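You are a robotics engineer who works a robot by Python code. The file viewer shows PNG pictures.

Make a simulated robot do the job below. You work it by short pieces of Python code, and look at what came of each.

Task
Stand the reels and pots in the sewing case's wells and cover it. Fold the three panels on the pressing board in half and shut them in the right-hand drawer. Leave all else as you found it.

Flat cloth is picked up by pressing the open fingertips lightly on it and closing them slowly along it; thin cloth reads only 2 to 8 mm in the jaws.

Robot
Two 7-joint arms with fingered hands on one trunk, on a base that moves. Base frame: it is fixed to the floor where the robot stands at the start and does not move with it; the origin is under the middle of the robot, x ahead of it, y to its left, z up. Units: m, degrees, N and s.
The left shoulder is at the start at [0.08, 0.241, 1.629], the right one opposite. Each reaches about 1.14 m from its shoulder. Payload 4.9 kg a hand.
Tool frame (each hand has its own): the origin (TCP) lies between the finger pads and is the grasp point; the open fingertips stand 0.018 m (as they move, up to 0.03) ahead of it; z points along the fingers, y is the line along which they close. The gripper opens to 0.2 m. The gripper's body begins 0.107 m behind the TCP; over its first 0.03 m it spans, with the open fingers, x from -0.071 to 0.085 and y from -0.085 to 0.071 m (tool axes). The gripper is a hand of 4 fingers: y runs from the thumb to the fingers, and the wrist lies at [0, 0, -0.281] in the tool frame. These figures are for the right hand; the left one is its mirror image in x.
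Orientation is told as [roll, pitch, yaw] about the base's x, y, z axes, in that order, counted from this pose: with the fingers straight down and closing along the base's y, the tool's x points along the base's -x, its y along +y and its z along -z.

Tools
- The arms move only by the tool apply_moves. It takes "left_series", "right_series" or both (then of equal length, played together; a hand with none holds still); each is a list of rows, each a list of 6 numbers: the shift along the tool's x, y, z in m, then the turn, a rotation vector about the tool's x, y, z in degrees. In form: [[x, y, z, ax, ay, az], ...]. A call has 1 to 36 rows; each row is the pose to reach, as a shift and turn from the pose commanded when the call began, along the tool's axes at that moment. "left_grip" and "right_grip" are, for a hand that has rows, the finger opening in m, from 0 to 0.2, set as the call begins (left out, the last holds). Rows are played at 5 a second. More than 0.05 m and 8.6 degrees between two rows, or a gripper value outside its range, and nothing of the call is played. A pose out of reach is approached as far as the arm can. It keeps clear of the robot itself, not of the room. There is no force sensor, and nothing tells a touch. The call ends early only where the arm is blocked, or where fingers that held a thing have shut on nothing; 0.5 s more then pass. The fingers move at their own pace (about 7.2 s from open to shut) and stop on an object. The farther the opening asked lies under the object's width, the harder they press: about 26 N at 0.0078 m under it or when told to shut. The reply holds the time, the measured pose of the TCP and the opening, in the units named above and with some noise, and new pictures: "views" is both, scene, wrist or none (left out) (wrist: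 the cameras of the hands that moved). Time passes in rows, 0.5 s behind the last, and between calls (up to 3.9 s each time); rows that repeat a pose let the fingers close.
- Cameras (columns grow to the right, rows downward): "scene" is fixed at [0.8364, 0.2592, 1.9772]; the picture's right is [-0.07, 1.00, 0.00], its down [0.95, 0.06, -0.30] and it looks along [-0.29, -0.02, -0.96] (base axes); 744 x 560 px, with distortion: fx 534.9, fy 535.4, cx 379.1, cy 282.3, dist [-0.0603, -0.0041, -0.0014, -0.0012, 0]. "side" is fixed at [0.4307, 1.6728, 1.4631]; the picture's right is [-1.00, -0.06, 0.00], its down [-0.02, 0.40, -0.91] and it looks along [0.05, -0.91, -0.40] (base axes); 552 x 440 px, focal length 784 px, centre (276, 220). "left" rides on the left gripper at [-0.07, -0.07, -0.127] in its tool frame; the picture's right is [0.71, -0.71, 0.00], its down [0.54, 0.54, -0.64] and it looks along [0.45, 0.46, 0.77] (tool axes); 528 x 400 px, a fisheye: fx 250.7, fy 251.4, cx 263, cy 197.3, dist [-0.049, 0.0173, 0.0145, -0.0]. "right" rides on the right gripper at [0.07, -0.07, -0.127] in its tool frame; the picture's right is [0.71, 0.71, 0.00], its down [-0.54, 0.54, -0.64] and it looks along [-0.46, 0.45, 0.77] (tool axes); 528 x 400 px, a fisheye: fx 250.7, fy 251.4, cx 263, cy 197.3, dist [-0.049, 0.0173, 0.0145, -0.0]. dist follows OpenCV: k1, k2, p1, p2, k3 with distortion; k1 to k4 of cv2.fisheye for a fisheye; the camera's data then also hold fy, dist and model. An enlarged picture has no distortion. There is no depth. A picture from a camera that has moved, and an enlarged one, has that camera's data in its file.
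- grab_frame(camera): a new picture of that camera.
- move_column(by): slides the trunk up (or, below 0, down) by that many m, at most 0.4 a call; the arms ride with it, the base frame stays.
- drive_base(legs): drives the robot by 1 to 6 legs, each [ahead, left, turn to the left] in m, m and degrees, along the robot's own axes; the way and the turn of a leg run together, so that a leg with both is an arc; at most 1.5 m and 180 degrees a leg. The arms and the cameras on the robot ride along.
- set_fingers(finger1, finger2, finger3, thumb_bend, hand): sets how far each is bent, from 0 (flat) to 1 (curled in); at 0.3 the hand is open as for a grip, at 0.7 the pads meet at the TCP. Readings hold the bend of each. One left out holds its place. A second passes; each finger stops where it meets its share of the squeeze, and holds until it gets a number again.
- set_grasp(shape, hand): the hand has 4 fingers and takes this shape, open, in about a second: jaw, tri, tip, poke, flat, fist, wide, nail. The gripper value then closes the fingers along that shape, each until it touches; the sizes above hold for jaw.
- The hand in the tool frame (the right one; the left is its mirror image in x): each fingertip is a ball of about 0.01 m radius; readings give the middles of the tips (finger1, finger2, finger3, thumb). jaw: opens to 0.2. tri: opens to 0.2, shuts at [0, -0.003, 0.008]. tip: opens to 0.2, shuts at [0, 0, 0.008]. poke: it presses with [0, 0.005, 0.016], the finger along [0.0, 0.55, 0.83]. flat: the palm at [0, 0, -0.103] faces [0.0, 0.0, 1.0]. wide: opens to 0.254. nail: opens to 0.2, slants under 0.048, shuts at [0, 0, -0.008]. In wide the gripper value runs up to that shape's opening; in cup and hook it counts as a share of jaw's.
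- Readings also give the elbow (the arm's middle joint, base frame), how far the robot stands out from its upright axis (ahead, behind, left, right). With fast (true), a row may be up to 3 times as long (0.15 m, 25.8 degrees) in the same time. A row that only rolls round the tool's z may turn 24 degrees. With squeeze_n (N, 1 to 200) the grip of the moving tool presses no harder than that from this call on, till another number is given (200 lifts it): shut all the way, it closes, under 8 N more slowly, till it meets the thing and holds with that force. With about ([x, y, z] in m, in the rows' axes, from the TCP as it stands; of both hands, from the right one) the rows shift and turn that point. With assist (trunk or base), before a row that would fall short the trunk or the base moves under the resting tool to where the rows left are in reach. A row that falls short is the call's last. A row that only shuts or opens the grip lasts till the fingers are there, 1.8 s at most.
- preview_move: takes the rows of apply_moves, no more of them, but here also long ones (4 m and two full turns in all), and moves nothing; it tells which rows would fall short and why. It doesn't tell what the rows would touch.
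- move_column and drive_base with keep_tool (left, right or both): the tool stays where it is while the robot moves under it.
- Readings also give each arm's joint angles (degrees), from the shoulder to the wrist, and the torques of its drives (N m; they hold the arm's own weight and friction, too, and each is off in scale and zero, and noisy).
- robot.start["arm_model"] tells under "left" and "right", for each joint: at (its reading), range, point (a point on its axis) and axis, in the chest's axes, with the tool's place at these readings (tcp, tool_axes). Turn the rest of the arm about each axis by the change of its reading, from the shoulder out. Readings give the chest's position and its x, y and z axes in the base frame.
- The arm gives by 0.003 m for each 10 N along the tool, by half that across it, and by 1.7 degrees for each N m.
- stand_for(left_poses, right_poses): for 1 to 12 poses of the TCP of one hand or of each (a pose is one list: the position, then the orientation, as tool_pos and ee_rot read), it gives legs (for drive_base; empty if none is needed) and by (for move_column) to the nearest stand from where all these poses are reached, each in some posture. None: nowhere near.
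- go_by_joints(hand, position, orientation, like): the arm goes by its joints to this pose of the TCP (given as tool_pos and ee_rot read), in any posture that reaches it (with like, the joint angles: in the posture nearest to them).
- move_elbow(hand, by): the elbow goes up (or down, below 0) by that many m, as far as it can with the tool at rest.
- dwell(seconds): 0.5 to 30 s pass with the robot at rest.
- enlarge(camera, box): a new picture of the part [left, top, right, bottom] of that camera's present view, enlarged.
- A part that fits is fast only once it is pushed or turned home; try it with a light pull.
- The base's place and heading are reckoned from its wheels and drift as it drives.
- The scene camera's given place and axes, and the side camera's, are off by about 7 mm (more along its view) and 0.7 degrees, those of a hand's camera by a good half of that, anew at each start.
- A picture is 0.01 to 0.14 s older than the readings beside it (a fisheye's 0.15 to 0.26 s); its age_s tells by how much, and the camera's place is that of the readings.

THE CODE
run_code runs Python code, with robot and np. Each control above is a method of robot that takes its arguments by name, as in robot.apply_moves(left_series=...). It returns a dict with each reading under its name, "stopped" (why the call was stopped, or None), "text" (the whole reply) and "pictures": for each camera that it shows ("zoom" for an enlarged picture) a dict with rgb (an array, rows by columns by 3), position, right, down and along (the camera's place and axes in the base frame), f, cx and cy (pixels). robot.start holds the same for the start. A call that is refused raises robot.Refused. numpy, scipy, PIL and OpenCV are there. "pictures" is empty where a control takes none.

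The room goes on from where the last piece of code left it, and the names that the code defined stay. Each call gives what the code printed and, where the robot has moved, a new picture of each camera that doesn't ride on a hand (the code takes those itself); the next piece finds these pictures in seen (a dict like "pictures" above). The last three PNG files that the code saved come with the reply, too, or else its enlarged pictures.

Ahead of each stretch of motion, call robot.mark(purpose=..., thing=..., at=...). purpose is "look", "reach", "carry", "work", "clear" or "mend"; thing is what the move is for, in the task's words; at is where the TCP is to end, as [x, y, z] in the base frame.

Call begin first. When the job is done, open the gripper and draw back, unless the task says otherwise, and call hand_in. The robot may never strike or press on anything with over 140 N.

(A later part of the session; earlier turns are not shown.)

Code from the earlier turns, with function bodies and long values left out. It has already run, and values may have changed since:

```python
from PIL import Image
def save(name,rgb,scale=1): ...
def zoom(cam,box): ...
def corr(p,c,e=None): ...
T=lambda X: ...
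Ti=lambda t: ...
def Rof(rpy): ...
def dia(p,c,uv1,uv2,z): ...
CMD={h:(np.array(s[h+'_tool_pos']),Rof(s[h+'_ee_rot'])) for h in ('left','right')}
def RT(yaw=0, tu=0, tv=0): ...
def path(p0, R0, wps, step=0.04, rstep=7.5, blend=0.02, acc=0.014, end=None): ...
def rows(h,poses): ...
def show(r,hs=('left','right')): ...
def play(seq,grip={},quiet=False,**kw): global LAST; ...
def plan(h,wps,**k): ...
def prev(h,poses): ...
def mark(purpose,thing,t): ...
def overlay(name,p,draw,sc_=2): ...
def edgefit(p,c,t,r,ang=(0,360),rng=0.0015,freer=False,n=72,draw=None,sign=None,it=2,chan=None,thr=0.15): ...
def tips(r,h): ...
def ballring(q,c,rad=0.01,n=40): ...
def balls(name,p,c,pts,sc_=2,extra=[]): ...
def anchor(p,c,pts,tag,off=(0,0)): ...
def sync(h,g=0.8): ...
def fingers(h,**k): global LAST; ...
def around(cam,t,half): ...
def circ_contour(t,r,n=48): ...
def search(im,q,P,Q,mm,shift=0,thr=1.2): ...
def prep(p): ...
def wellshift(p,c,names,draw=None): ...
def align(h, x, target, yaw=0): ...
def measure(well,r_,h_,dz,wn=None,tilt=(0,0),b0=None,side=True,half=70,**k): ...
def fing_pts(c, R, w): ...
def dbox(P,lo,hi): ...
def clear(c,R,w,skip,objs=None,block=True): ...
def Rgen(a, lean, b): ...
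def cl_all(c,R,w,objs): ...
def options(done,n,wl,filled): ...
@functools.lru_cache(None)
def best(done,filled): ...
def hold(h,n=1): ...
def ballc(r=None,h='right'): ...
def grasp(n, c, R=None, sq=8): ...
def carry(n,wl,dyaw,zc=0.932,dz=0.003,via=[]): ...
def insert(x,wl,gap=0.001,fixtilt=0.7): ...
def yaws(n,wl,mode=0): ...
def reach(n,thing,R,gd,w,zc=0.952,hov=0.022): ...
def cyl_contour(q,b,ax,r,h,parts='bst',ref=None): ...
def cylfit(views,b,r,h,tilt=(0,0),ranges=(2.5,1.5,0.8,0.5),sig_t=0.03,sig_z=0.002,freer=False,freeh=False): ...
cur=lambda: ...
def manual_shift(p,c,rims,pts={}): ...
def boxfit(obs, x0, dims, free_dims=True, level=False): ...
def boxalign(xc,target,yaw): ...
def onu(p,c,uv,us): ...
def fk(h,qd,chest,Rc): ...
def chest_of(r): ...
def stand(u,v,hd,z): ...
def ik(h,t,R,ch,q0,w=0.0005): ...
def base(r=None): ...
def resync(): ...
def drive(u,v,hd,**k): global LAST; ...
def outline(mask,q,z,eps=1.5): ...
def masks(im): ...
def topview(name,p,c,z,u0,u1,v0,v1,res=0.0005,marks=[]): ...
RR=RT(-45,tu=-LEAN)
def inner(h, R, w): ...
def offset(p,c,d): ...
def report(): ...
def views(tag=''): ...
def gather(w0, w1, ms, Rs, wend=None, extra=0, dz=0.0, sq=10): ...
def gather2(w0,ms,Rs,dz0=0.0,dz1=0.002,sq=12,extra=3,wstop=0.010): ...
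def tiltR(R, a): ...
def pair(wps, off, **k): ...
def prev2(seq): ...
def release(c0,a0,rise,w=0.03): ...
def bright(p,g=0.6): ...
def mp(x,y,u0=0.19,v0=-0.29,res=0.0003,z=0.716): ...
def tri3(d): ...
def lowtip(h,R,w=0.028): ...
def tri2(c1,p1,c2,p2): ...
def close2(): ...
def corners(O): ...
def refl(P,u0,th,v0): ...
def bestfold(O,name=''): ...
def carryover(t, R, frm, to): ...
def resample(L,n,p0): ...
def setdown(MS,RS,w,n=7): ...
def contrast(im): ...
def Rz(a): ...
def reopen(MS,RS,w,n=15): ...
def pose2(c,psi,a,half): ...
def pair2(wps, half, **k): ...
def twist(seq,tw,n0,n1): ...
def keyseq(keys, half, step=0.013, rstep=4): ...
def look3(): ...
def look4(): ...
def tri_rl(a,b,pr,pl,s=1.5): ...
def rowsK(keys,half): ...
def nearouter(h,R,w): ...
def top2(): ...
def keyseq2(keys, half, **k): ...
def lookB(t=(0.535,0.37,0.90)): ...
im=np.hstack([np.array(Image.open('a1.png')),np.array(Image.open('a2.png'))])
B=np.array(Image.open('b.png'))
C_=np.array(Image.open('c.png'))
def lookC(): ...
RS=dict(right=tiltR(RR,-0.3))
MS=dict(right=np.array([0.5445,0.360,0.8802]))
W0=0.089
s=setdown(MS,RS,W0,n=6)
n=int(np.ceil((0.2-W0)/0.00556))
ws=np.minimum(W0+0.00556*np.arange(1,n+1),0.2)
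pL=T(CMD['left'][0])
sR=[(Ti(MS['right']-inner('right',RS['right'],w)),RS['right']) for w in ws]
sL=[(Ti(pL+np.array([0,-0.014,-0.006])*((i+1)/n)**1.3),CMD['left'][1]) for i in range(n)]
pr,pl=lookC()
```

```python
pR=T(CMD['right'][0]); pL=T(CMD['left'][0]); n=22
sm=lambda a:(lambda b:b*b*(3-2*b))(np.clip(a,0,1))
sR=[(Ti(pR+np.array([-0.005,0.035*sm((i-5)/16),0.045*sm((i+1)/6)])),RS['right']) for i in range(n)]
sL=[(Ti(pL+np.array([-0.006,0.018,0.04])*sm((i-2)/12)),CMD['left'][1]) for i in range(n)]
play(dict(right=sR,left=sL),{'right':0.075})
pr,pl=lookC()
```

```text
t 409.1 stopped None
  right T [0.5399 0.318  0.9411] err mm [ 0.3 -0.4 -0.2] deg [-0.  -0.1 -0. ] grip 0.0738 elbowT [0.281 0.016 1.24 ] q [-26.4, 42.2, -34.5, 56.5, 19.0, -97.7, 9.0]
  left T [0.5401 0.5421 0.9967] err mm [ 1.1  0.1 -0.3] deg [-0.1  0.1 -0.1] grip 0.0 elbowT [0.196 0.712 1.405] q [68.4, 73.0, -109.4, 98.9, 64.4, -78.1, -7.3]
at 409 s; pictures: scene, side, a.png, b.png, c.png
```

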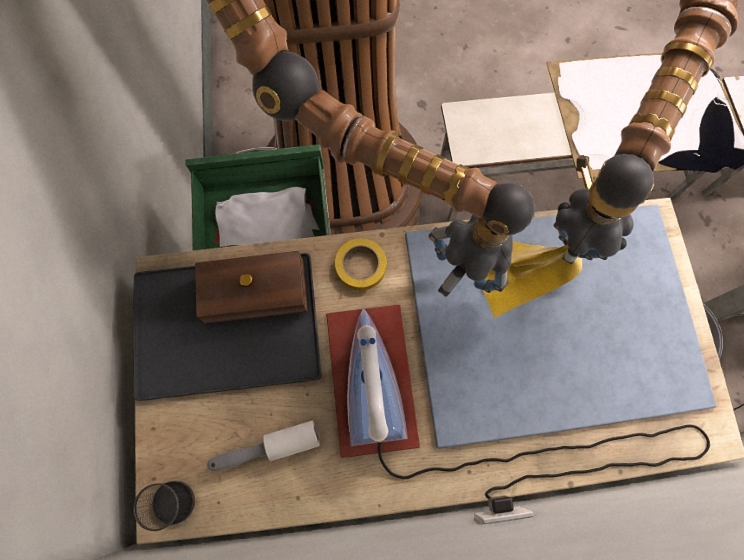

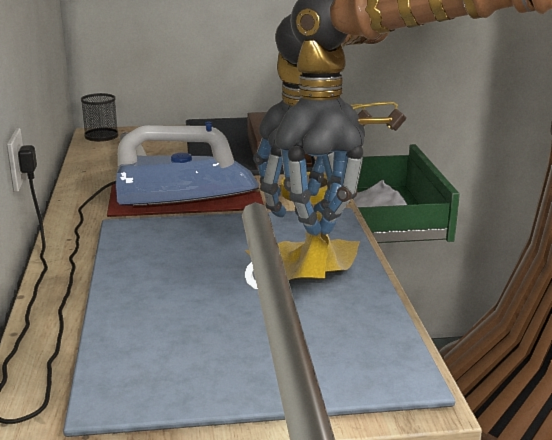

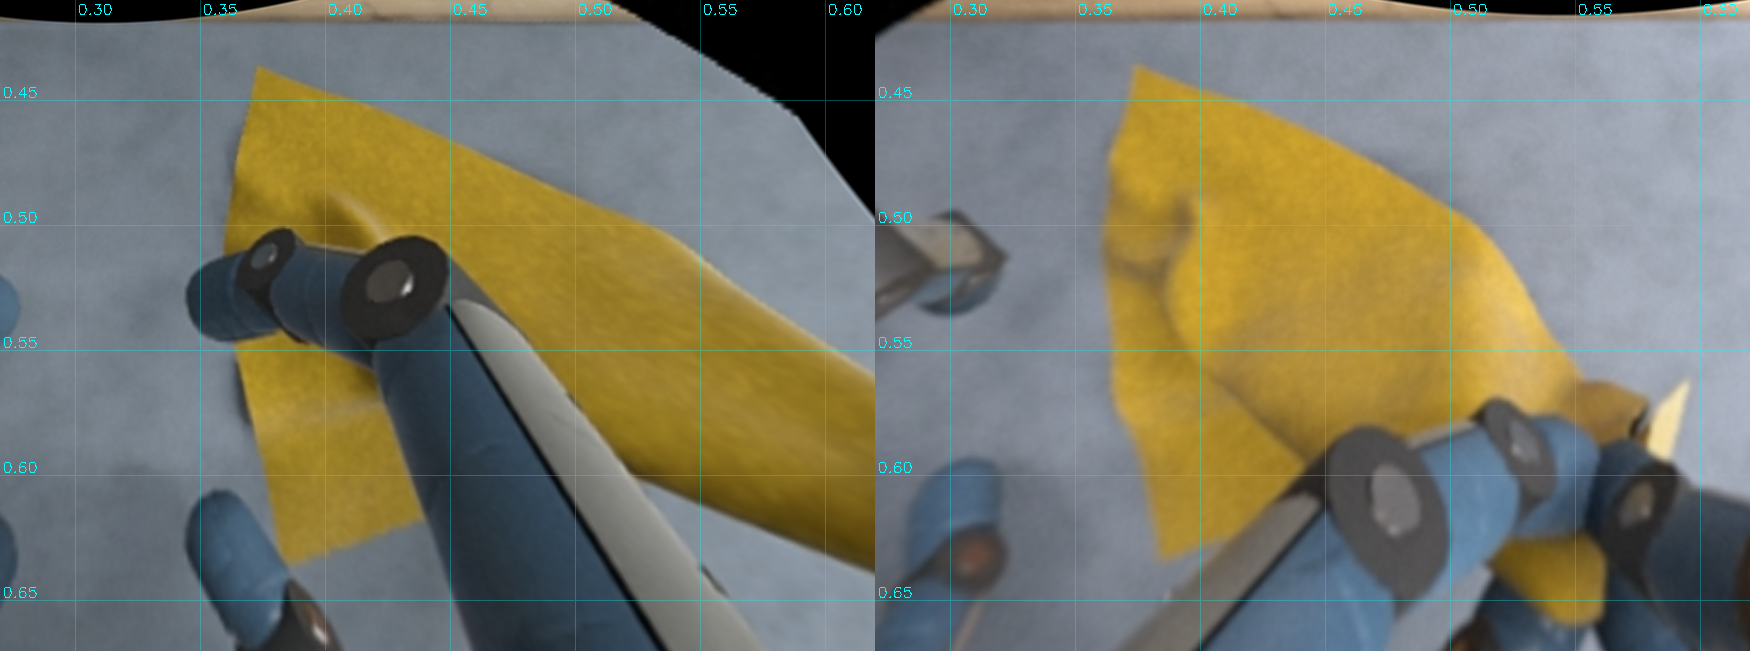

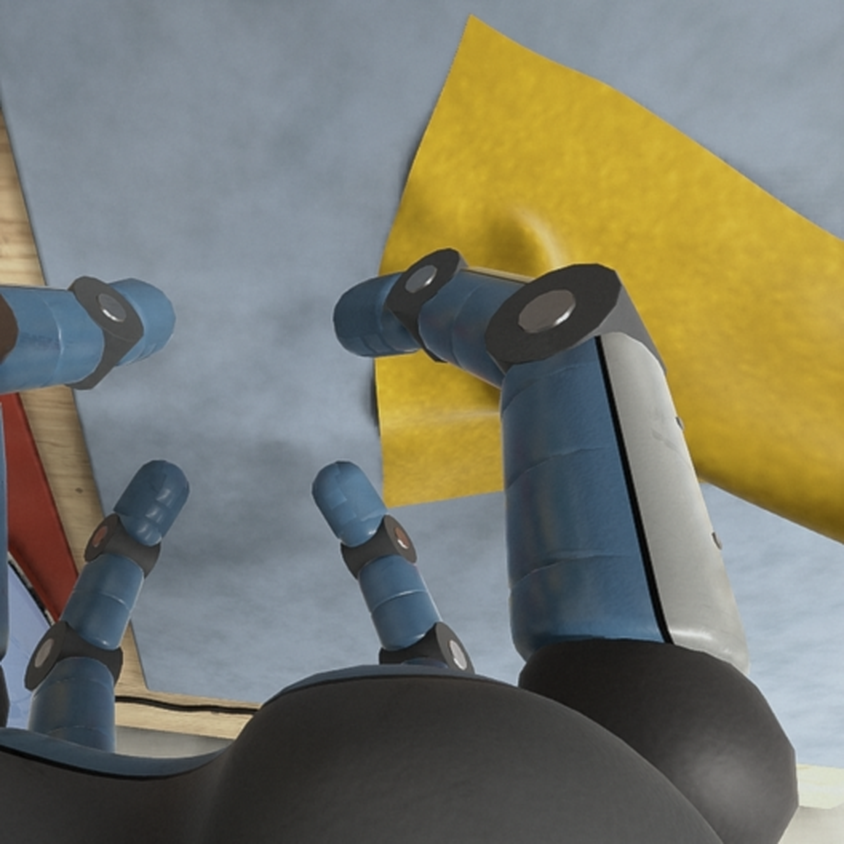

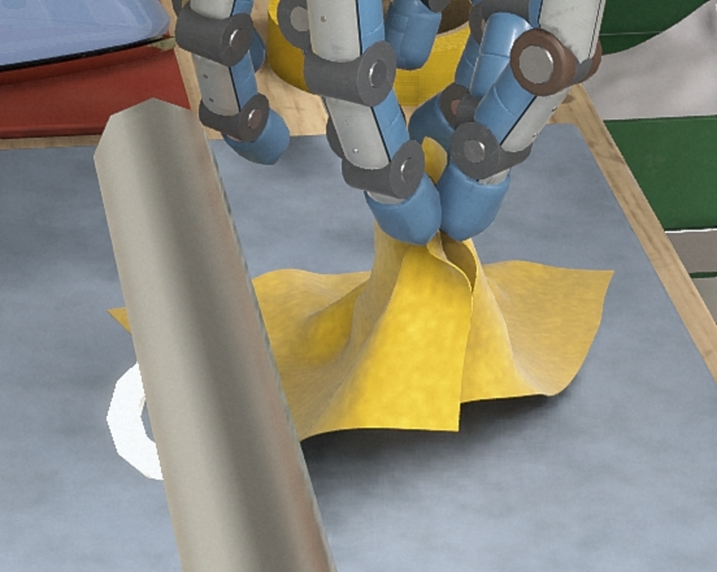

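```python
RS=dict(right=tiltR(RR,-0.4)); W0=0.095
MS=dict(right=np.array([0.538,0.402,0.8802]))
e=MS['right']-inner('right',RS['right'],W0)
sR=plan('right',[(e+[0,0,0.032],RS['right'])],step=0.012,acc=0.004)
sL=resample(plan('left',[((0.538,0.568,0.966),None)],step=0.01,acc=0.004),len(sR),CMD['left'])
mark('reach','yellow panel',e)
play(dict(right=sR,left=sL),{'right':W0},squeeze_n=14)
def lookD():
    pr=robot.grab_frame(camera='right')['pictures']['right']; pl=robot.grab_frame(camera='left')['pictures']['left']
    topview('a1.png',pr,'right',0.874,0.41,0.67,0.32,0.66,res=0.0004); topview('a2.png',pl,'left',0.874,0.41,0.67,0.32,0.66,res=0.0004)
    im=np.hstack([np.array(Image.open('a1.png')),np.array(Image.open('a2.png'))])
    z3=around('side',np.array((0.54,0.5,0.91)),80); z1=zoom('right',[170,50,450,330]); z2=zoom('left',[0,40,280,320])
    save('a.png',im,1); save('b.png',np.hstack([z1['rgb'],z2['rgb']]),1.4); save('c.png',z3['rgb'],1.3)
    return pr,pl
pr,pl=lookD()
```

```text
t 411.0 stopped None
  right T [0.5386 0.3624 0.9237] err mm [ 0.5  0.  -0.7] deg [-0.  -0.2 -0. ] grip 0.0939 elbowT [0.284 0.063 1.273] q [-33.1, 47.8, -33.3, 42.9, 20.7, -90.7, 9.9]
  left T [0.5395 0.5671 0.9657] err mm [ 1.5 -0.9 -0.3] deg [-0.1  0.1 -0.1] grip 0.0 elbowT [0.189 0.711 1.394] q [69.2, 71.9, -111.3, 94.9, 63.6, -74.8, -10.6]
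at 411 s; pictures: scene, side, a.png, b.png, c.png
```

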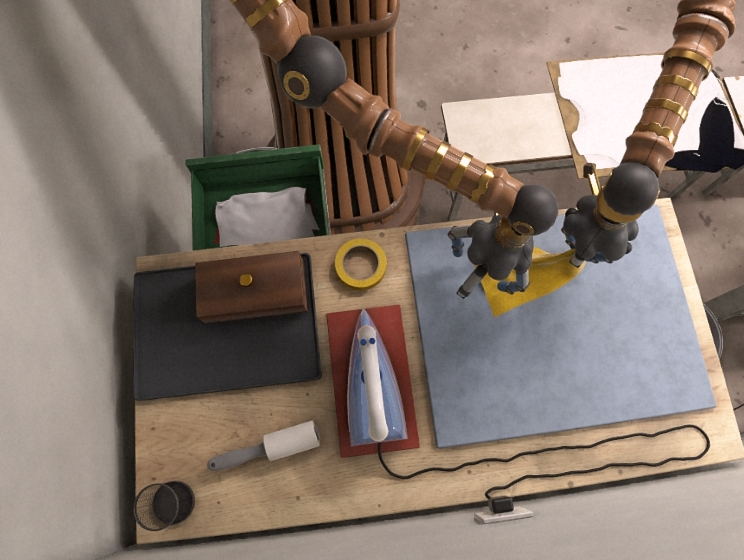

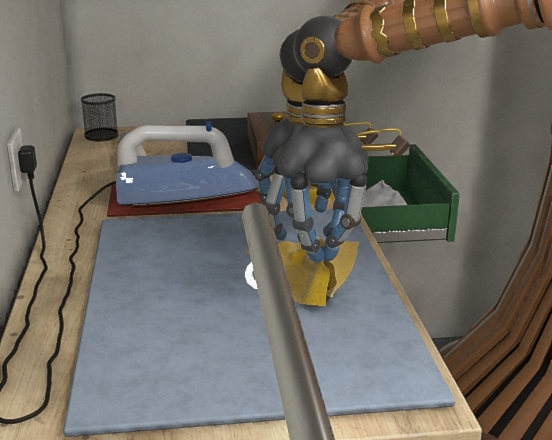

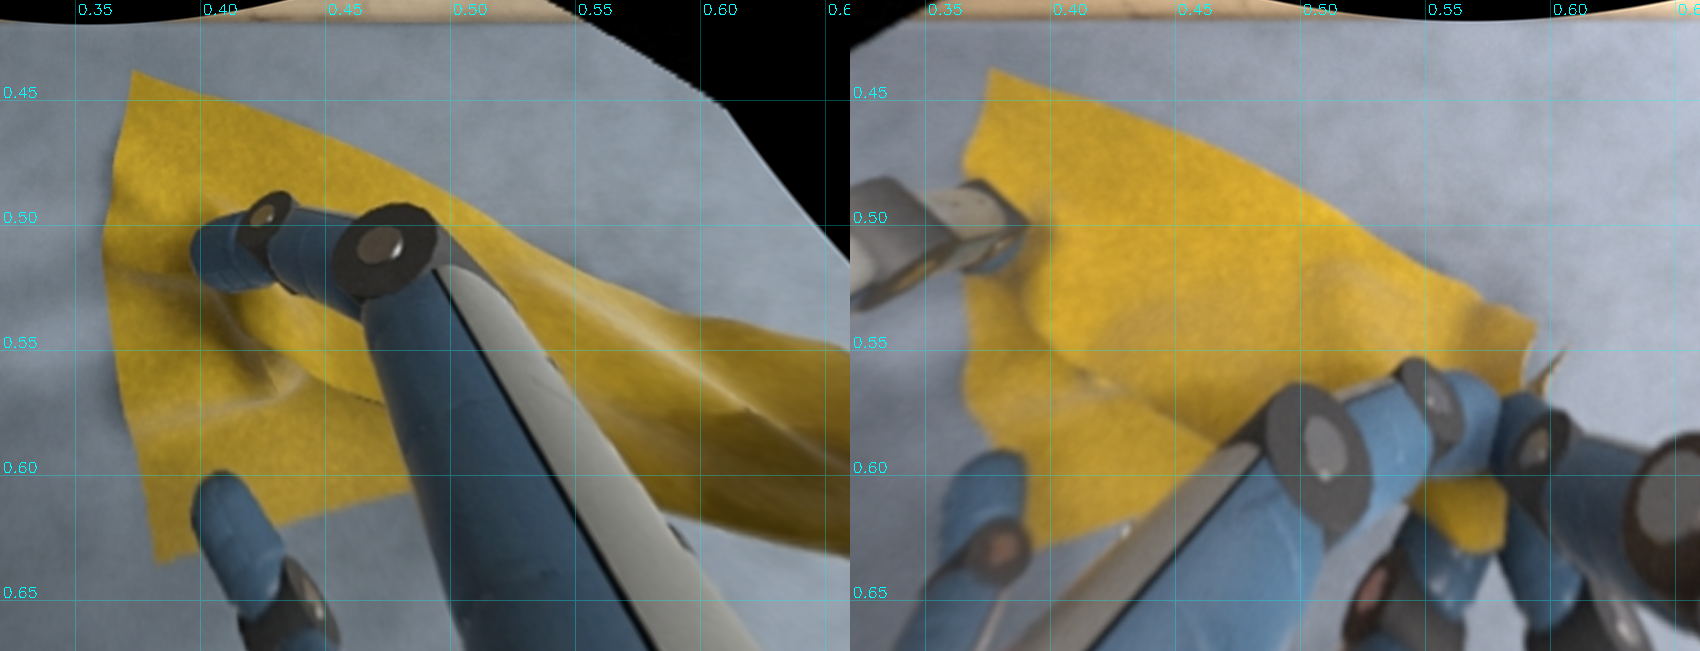

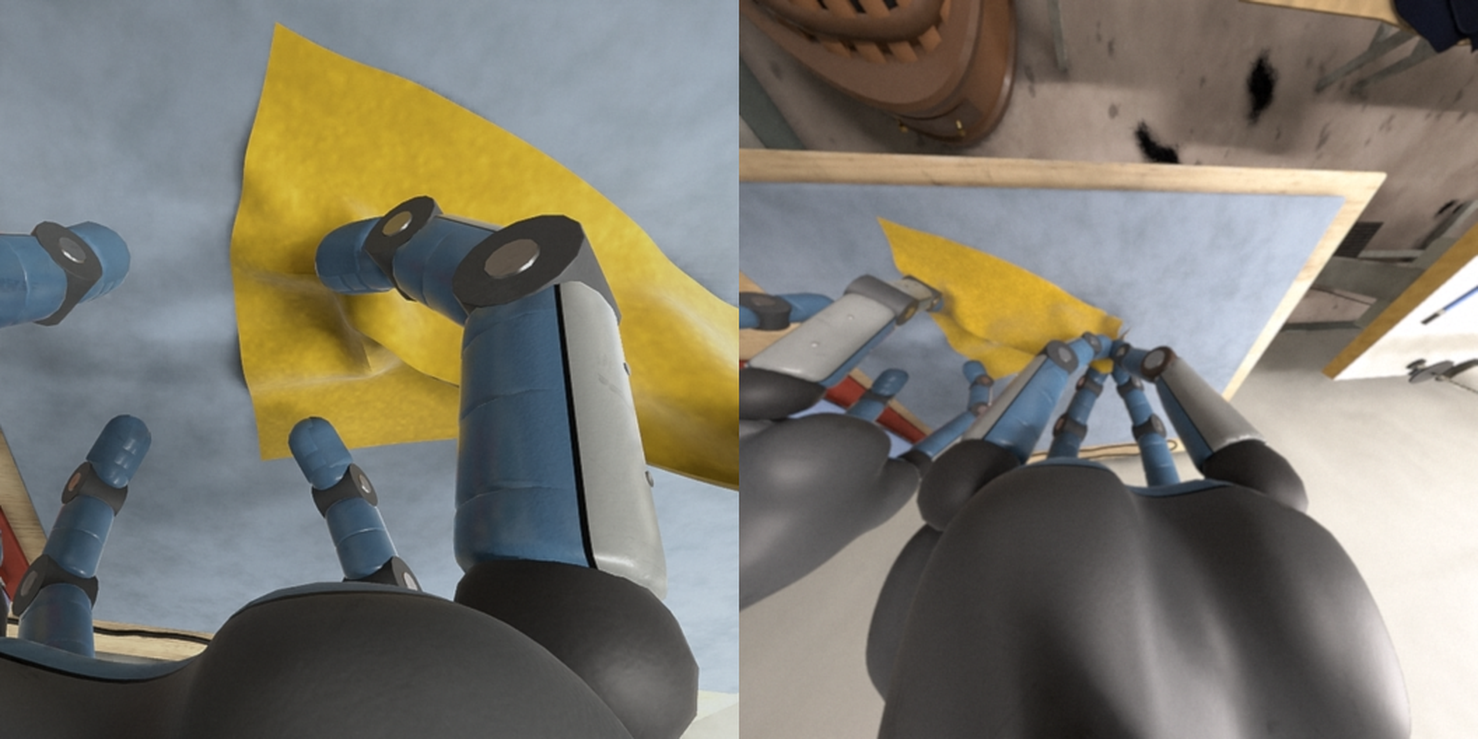

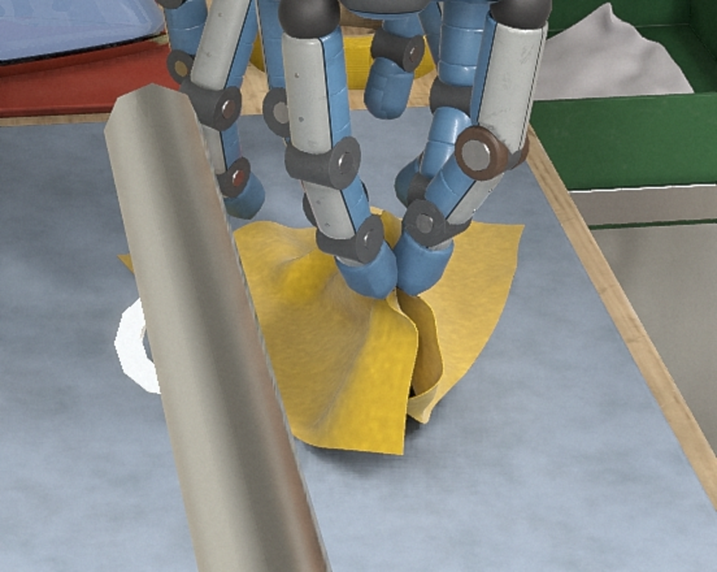

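```python
import inspect
report()
lookD()
```

```text
left [[-0.0122, -0.0024, 0.0096], [0.0019, 0.0105, 0.0102], [0.0127, 0.001, 0.0104], [0.0003, -0.009, 0.0101]] [[0.5291, 0.5612, 0.9555], [0.5482, 0.5621, 0.9549], [0.5491, 0.5764, 0.9562], [0.5333, 0.5747, 0.9563]] dtq [ 0.54 -0.97  1.5   2.85 -0.15 -0.01 -0.01]
right [[0.0563, 0.0001, 0.0085], [-0.0002, 0.0578, 0.0084], [-0.057, -0.0002, 0.0089], [0.0003, -0.0576, 0.008]] [[0.4988, 0.4012, 0.9112], [0.5795, 0.402, 0.9109], [0.5787, 0.3213, 0.9189], [0.4976, 0.3213, 0.9201]] dtq [ 0.11  5.9  -0.61 -0.33 -0.07 -0.12  0.04]
at 411 s; pictures: a.png, b.png, c.png
```

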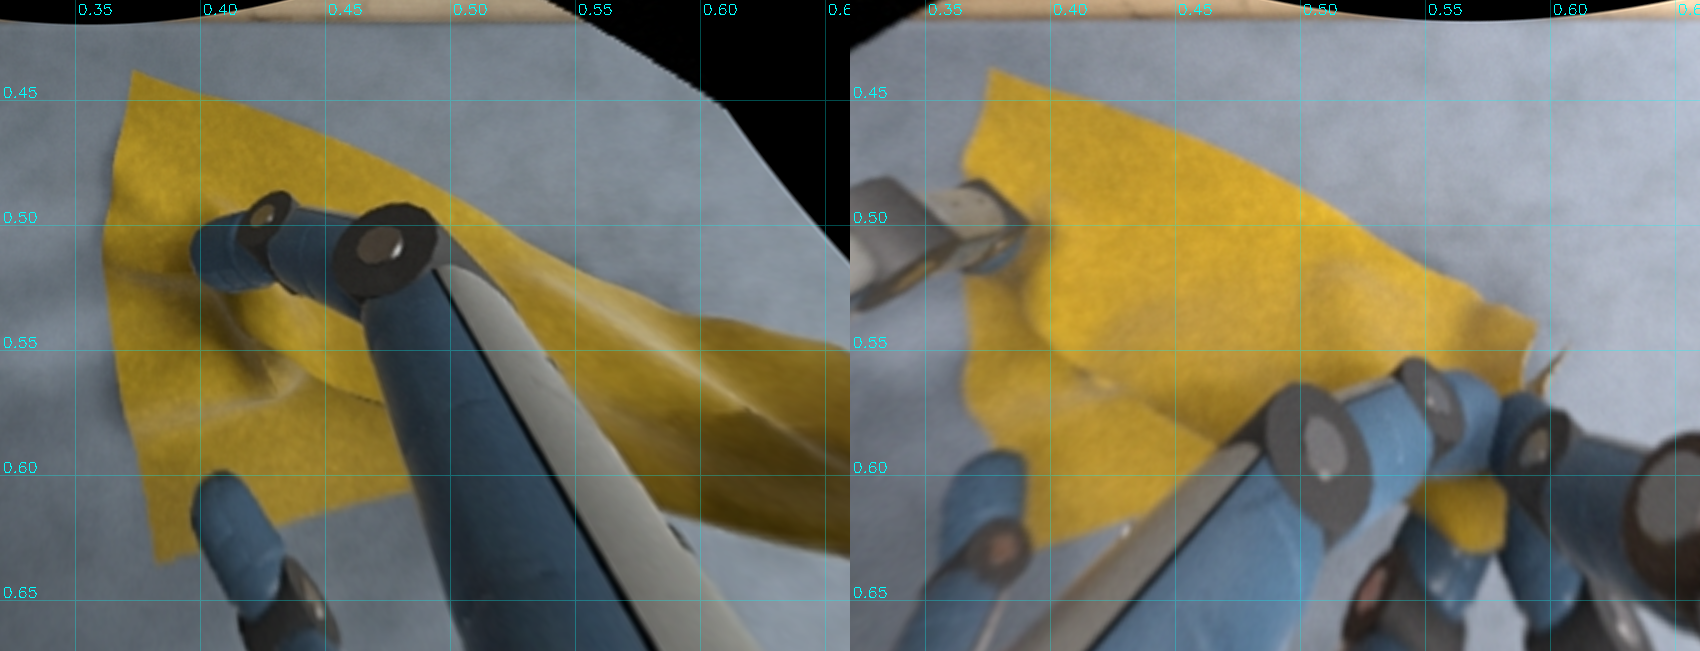

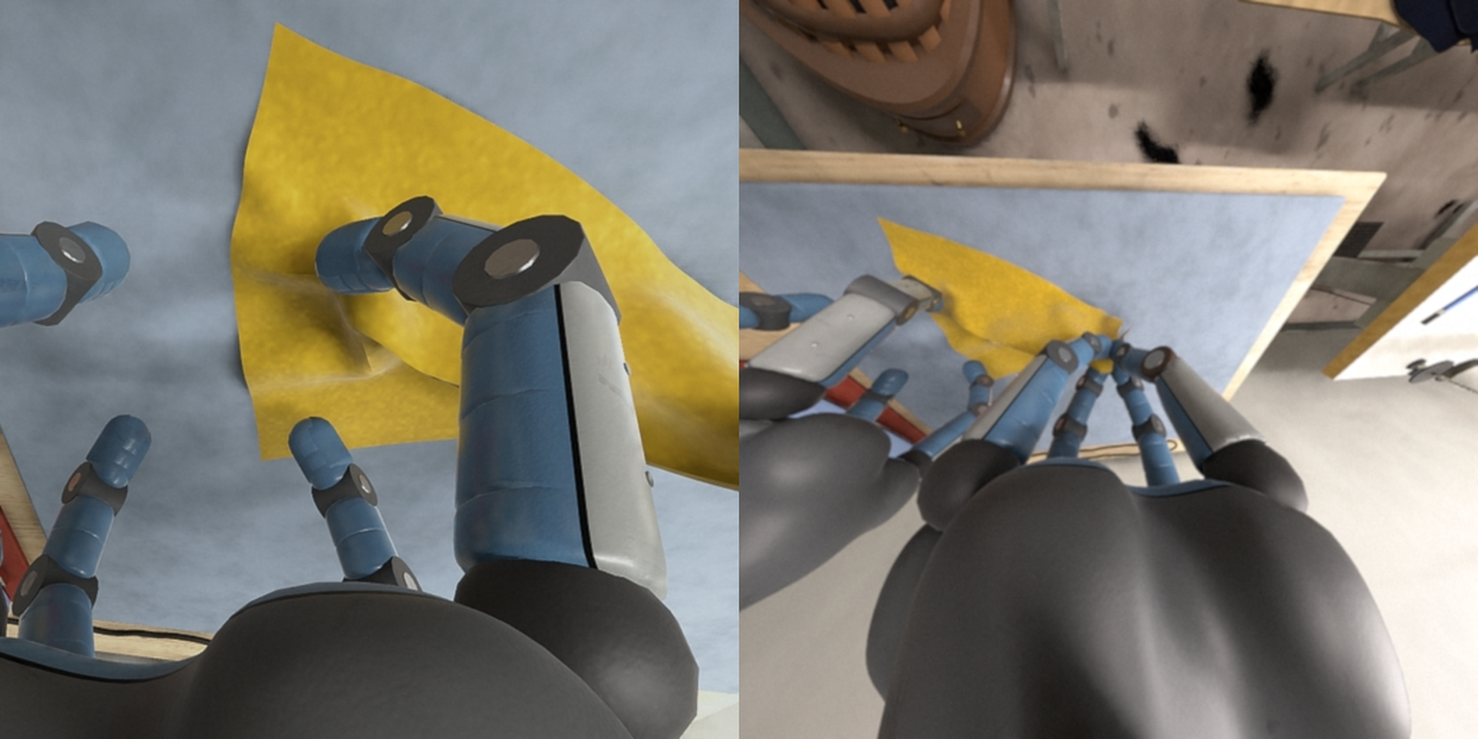

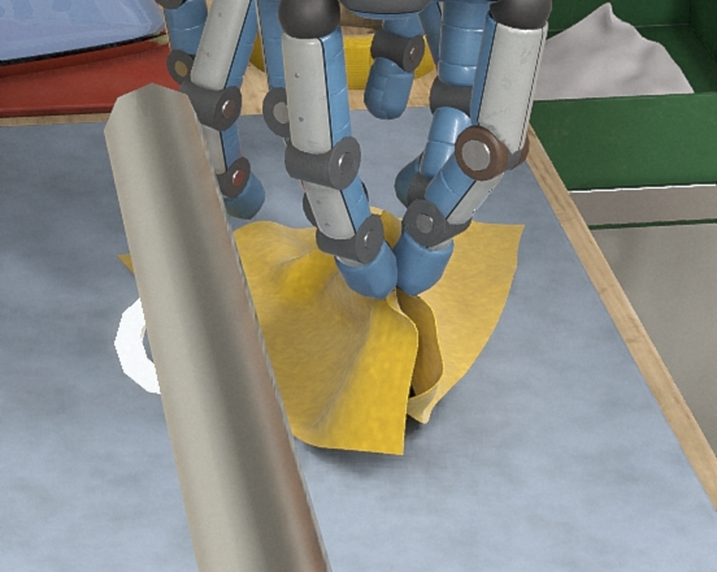

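```python
mark('work','yellow panel',[0.538,0.385,0.892])
play(setdown(MS,RS,W0,n=5),{'right':W0})
report()
gather(W0,0.026,MS,RS,sq=14)
report()
pr,pl=lookD()
```

```text
t 412.5 stopped None
  right T [0.54   0.3641 0.8959] err mm [1.9 1.7 3.5] deg [ 0.6 -0.2  0.1] grip 0.0941 elbowT [0.283 0.076 1.282] q [-35.0, 49.2, -32.6, 35.7, 21.2, -85.0, 8.6]
left [[-0.0122, -0.0024, 0.0096], [0.0019, 0.0105, 0.0102], [0.0127, 0.001, 0.0104], [0.0003, -0.009, 0.0101]] [[0.5287, 0.5613, 0.9556], [0.5478, 0.5622, 0.955], [0.5487, 0.5765, 0.9563], [0.5329, 0.5748, 0.9564]] dtq [ 0.44 -1.55  1.96  2.53  0.03  0.03 -0.04]
right [[0.0571, -0.0006, 0.0076], [-0.0011, 0.0564, 0.009], [-0.057, -0.0002, 0.0089], [0.0003, -0.0576, 0.008]] [[0.4991, 0.4031, 0.8847], [0.5805, 0.4022, 0.8831], [0.5802, 0.3231, 0.8907], [0.4991, 0.3229, 0.8919]] dtq [-0.21  1.82 -1.6  -4.29 -0.1   0.11  0.07]
t 415.4 stopped None
  right T [0.5405 0.3878 0.8906] err mm [2.5 1.1 0.7] deg [-0.1 -0.1 -0.1] grip 0.0244 elbowT [0.278 0.145 1.355] q [-43.5, 60.0, -33.0, 10.5, 26.4, -73.5, 5.6]
left [[-0.0122, -0.0024, 0.0096], [0.0019, 0.0105, 0.0102], [0.0127, 0.001, 0.0104], [0.0003, -0.009, 0.0101]] [[0.529, 0.5612, 0.9558], [0.5481, 0.562, 0.9552], [0.549, 0.5763, 0.9565], [0.5332, 0.5746, 0.9567]] dtq [ 0.78 -0.95  1.56  3.1  -0.08 -0.01 -0.02]
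right [[0.019, -0.0015, 0.0047], [-0.0004, 0.0172, 0.0047], [-0.0196, 0.0003, 0.0079], [-0.0002, -0.0203, 0.0077]] [[0.526, 0.3996, 0.8847], [0.553, 0.3991, 0.8846], [0.5545, 0.3733, 0.8841], [0.5263, 0.3726, 0.8845]] dtq [-2.7   5.21 -2.51 -4.49  0.55  0.17  0.02]
at 415 s; pictures: scene, side, a.png, b.png, c.png
```

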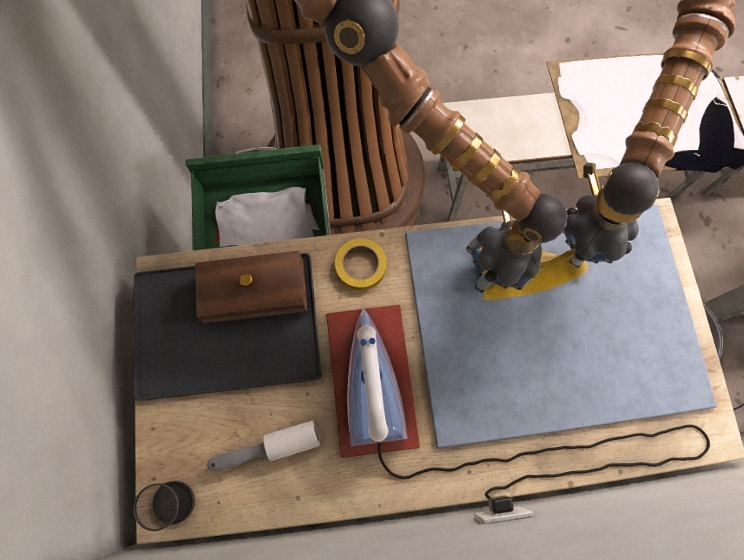

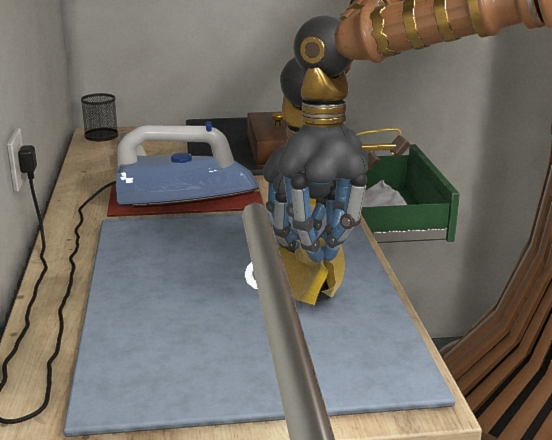

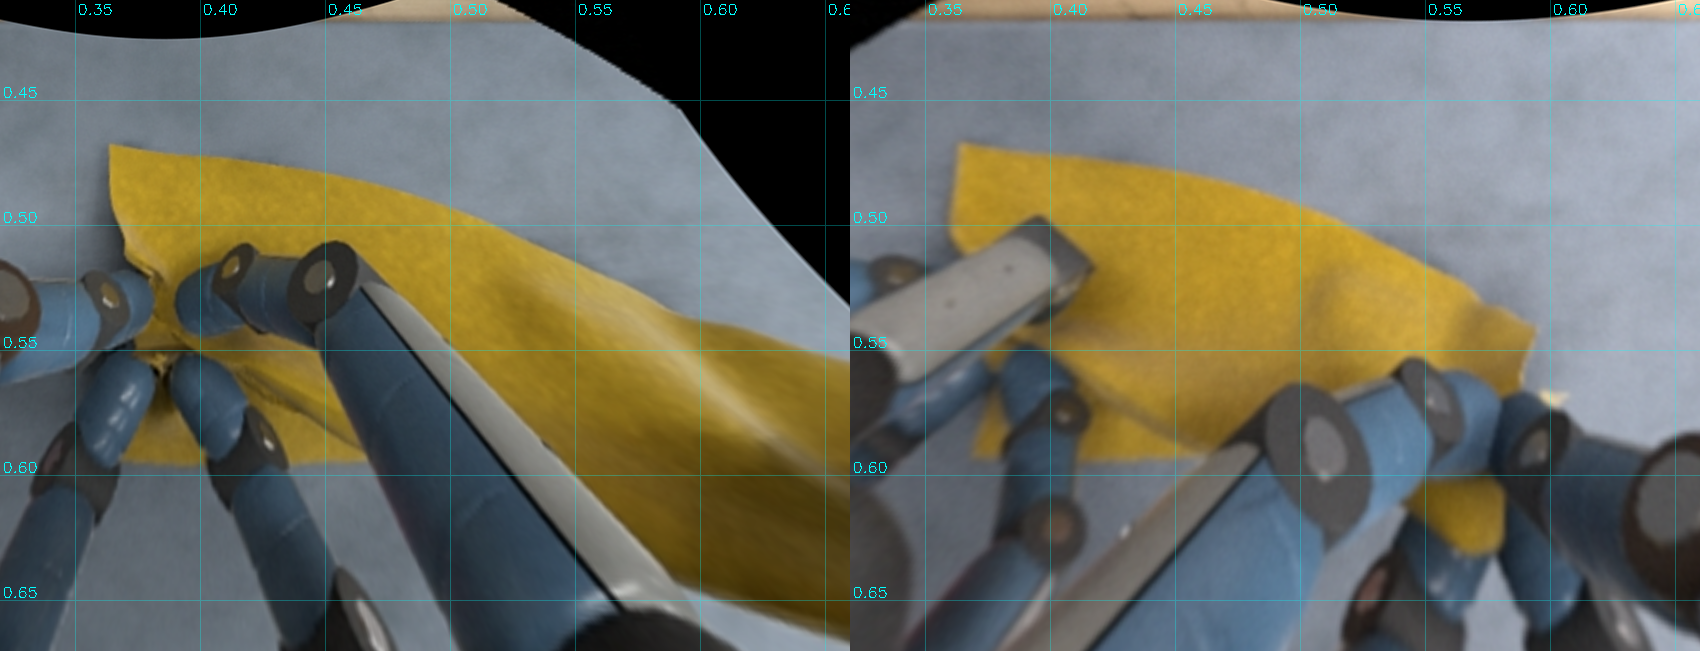

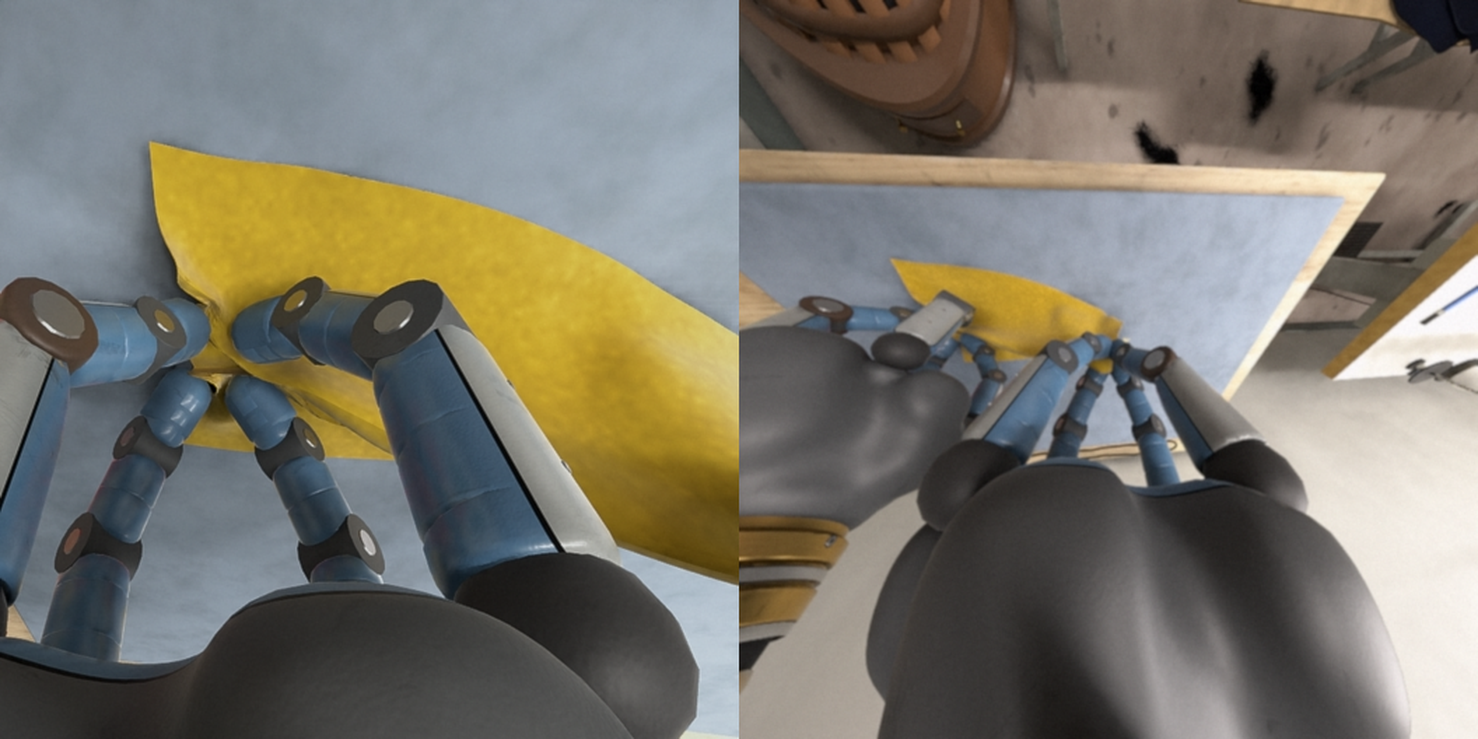

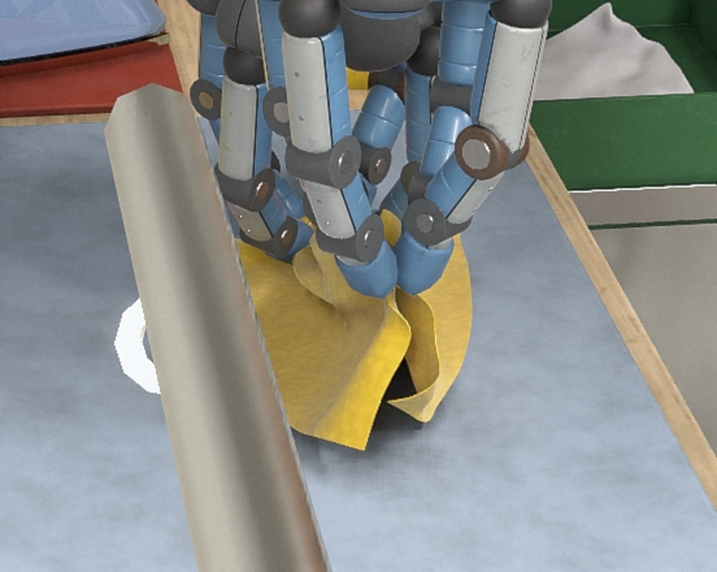

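```python
z1=zoom('right',[215,140,325,250]); z2=zoom('left',[50,125,150,225]); z3=around('side',np.array((0.54,0.42,0.90)),45); z4=around('scene',np.array((0.56,0.45,0.90)),60)
save('a.png',np.hstack([z1['rgb'],z2['rgb']]),1.4); save('b.png',z3['rgb'],1.4); save('c.png',z4['rgb'],1.3)
```

```text
at 415 s; pictures: a.png, b.png, c.png
```

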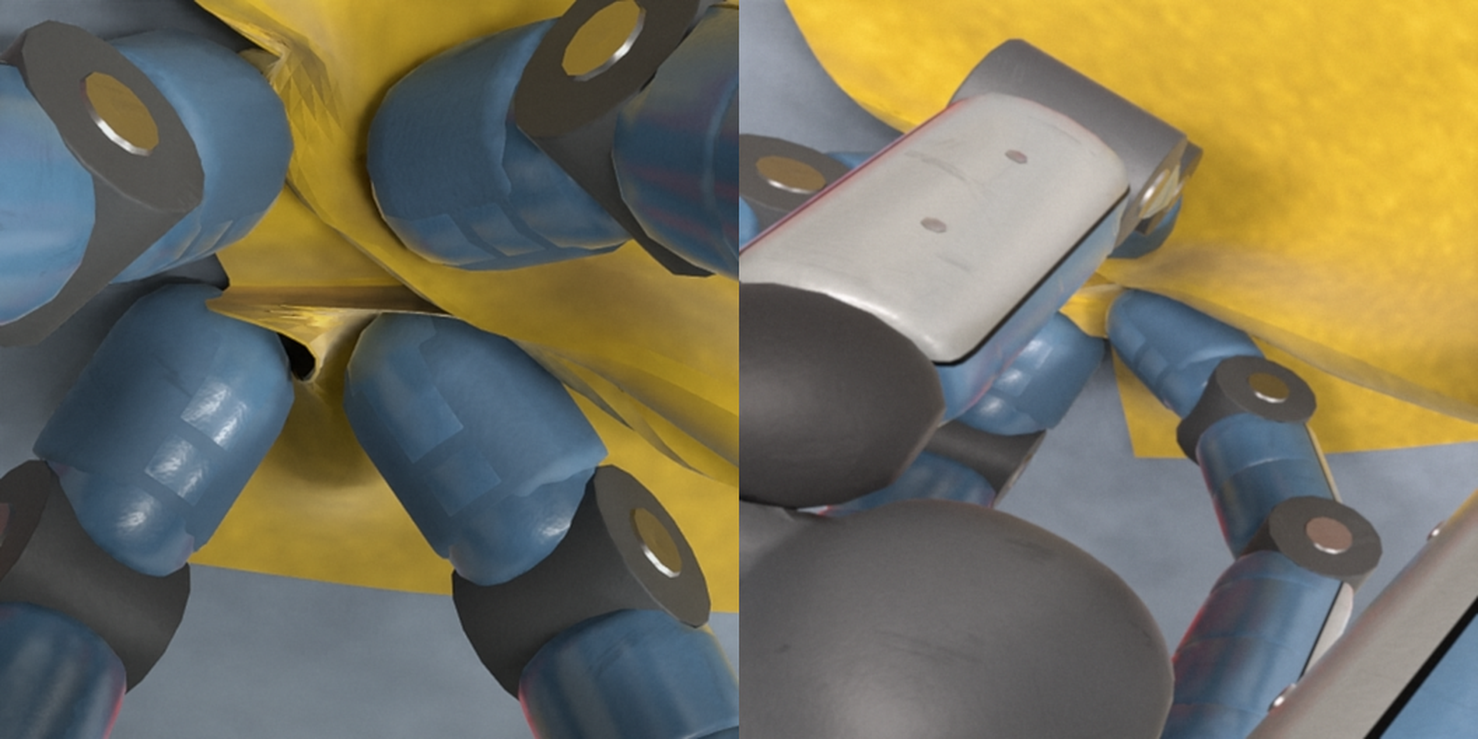

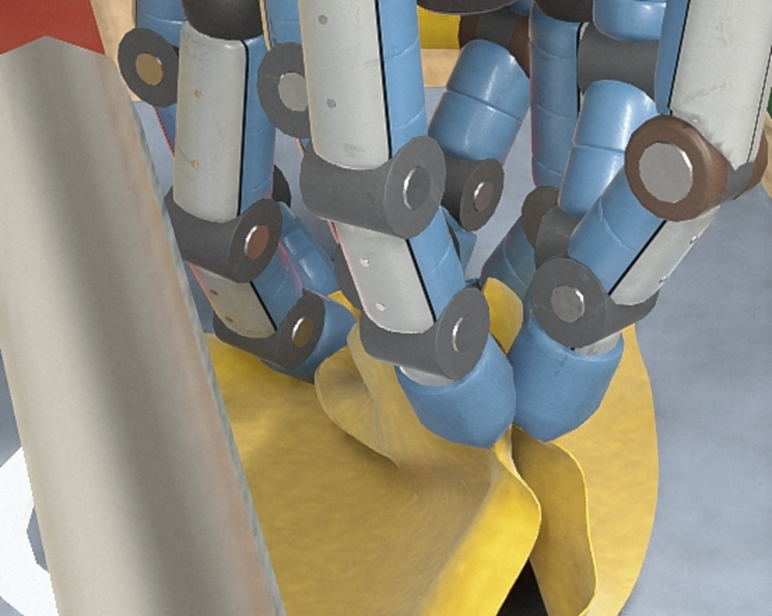

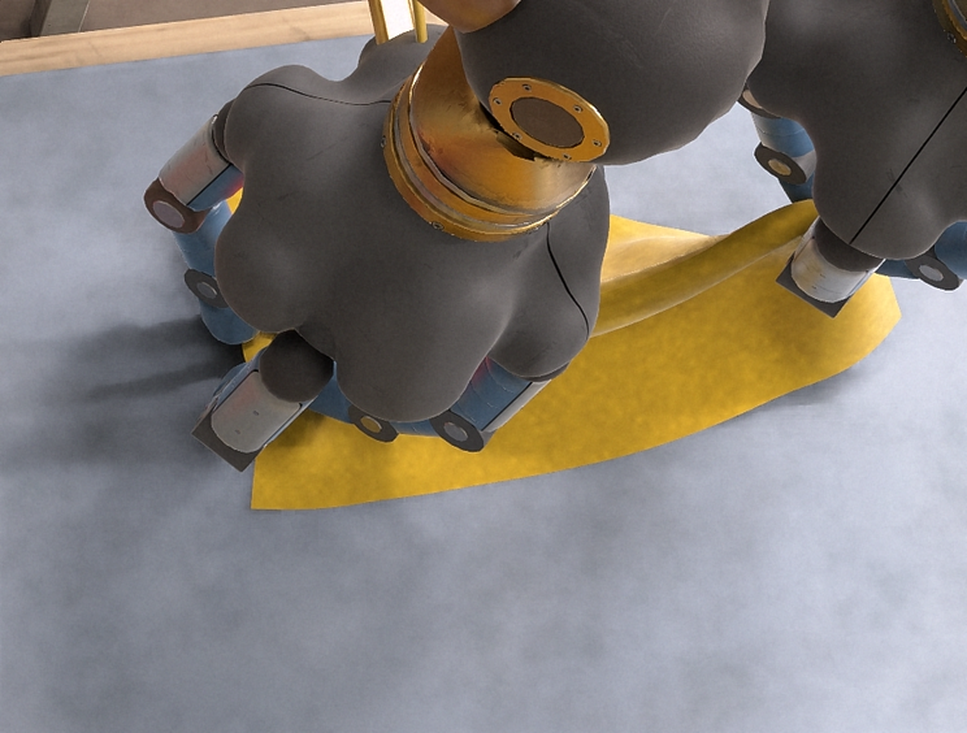

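```python
gather2(0.026,MS,RS,dz0=0,dz1=0.0018,sq=14)
report()
z1=zoom('right',[215,140,325,250]); z3=around('side',np.array((0.54,0.42,0.90)),45)
save('a.png',z1['rgb'],1.3); save('b.png',z3['rgb'],1.3)
print(T(CMD['right'][0]),T(CMD['left'][0]))
```

```text
!! time_s: 416.5
left_tool_pos: [0.4261, 0.6566, 0.966]
left_ee_rot: [-4.4, 4.1, -124.7]
left_grip_width: 0.0
left_shape: jaw
left_bend: [0.68, 0.69, 0.68, 0.7]
left_fingertips: [[-0.0122, -0.0024, 0.0096], [0.0019, 0.0105, 0.0102], [0.0127, 0.001, 0.0104], [0.0003, -0.009, 0.0101]]
left_joint angles: [69.2, 71.9, -111.3, 94.9, 63.6, -74.8, -10.5]
left_joint torques: [-0.14, 17.68, 13.75, 2.62, -0.2, -0.37, -0.3]
left_elbow: [0.056, 0.734, 1.395]
right_tool_pos: [0.4574, 0.4824, 0.8906]
right_ee_rot: [-4.6, -4.1, -34.3]
right_grip_width: 0.0209
right_shape: jaw
right_bend: [0.7, 0.7, 0.7, 0.66]
right_fingertips: [[0.0134, -0.0009, 0.0039], [-0.0012, 0.0132, 0.0039], [-0.0126, -0.0005, 0.0049], [0.0002, -0.0144, 0.0052]]
right_joint angles: [-43.7, 59.9, -32.9, 10.8, 26.3, -73.7, 5.9]
right_joint torques: [0.73, 28.27, 1.74, 9.1, 0.13, -0.41, 0.07]
right_elbow: [0.246, 0.194, 1.354]
right hand out of reach, approached as far as the arm can: row 3 (row 3: the arm is stretched; short by 0.003 m and 0.0 degrees)
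right joints allow a turn about the tool's z of: [160.0, -180.0]
trunk travel left (down, up): [-0.566, 0.274]
robot x, y, heading: [-0.0968, 0.0746, 10.2]
stands out: [0.69, 0.3, 0.71, 0.35]
chest position: [-0.0904, 0.0837, 1.548]
chest axes: [[0.9842, 0.1772, -0.0041], [-0.1772, 0.9842, -0.0035], [0.0034, 0.0042, 1.0]]
t 416.5 stopped None
  right T [0.538  0.3905 0.8906] err mm [-0.1 -1.8 -0.5] deg [-0.1 -0.1 -0. ] grip 0.0209 elbowT [0.277 0.146 1.354] q [-43.7, 59.9, -32.9, 10.8, 26.3, -73.7, 5.9]
Traceback (most recent call last):
  File "code149", line 1, in <module>
    gather2(0.026,MS,RS,dz0=0,dz1=0.0018,sq=14)
    ~~~~~~~^^^^^^^^^^^^^^^^^^^^^^^^^^^^^^^^^^^^
  File "code86", line 5, in gather2
    return play(seq,{h:0.0 for h in ms},squeeze_n=sq)
  File "code11", line 54, in play
    raise RuntimeError('stopped')
RuntimeError: stopped
at 417 s; pictures: scene, side
```

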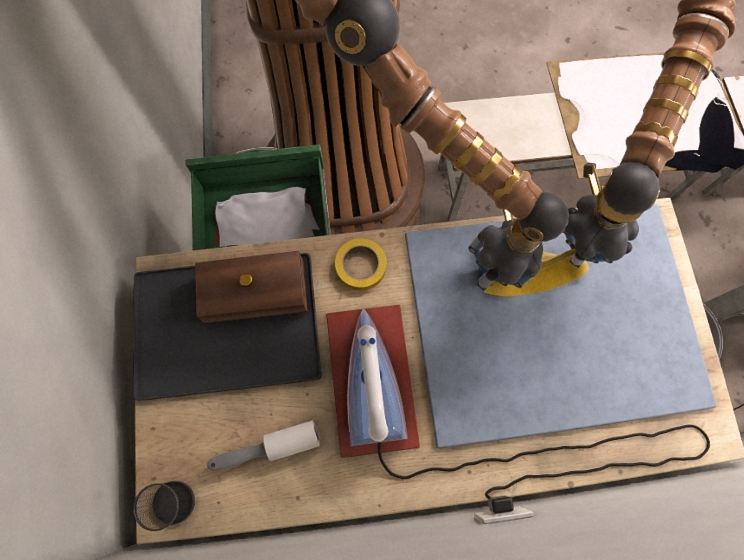

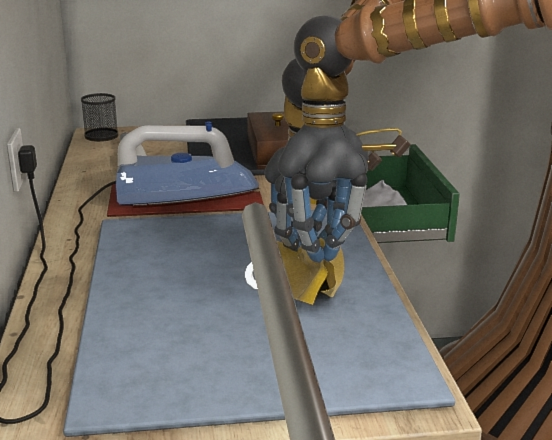

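```python
z1=zoom('right',[215,140,325,250]); z3=around('side',np.array((0.54,0.42,0.90)),45)
save('a.png',z1['rgb'],1.3); save('b.png',z3['rgb'],1.3)
print(T(CMD['right'][0]),T(CMD['left'][0]))
r=robot.grab_frame(camera='right'); print(r['text'][:900])
```

```text
[0.538  0.3905 0.8906] [0.538 0.568 0.966]
taken
at 418 s; pictures: a.png, b.png
```

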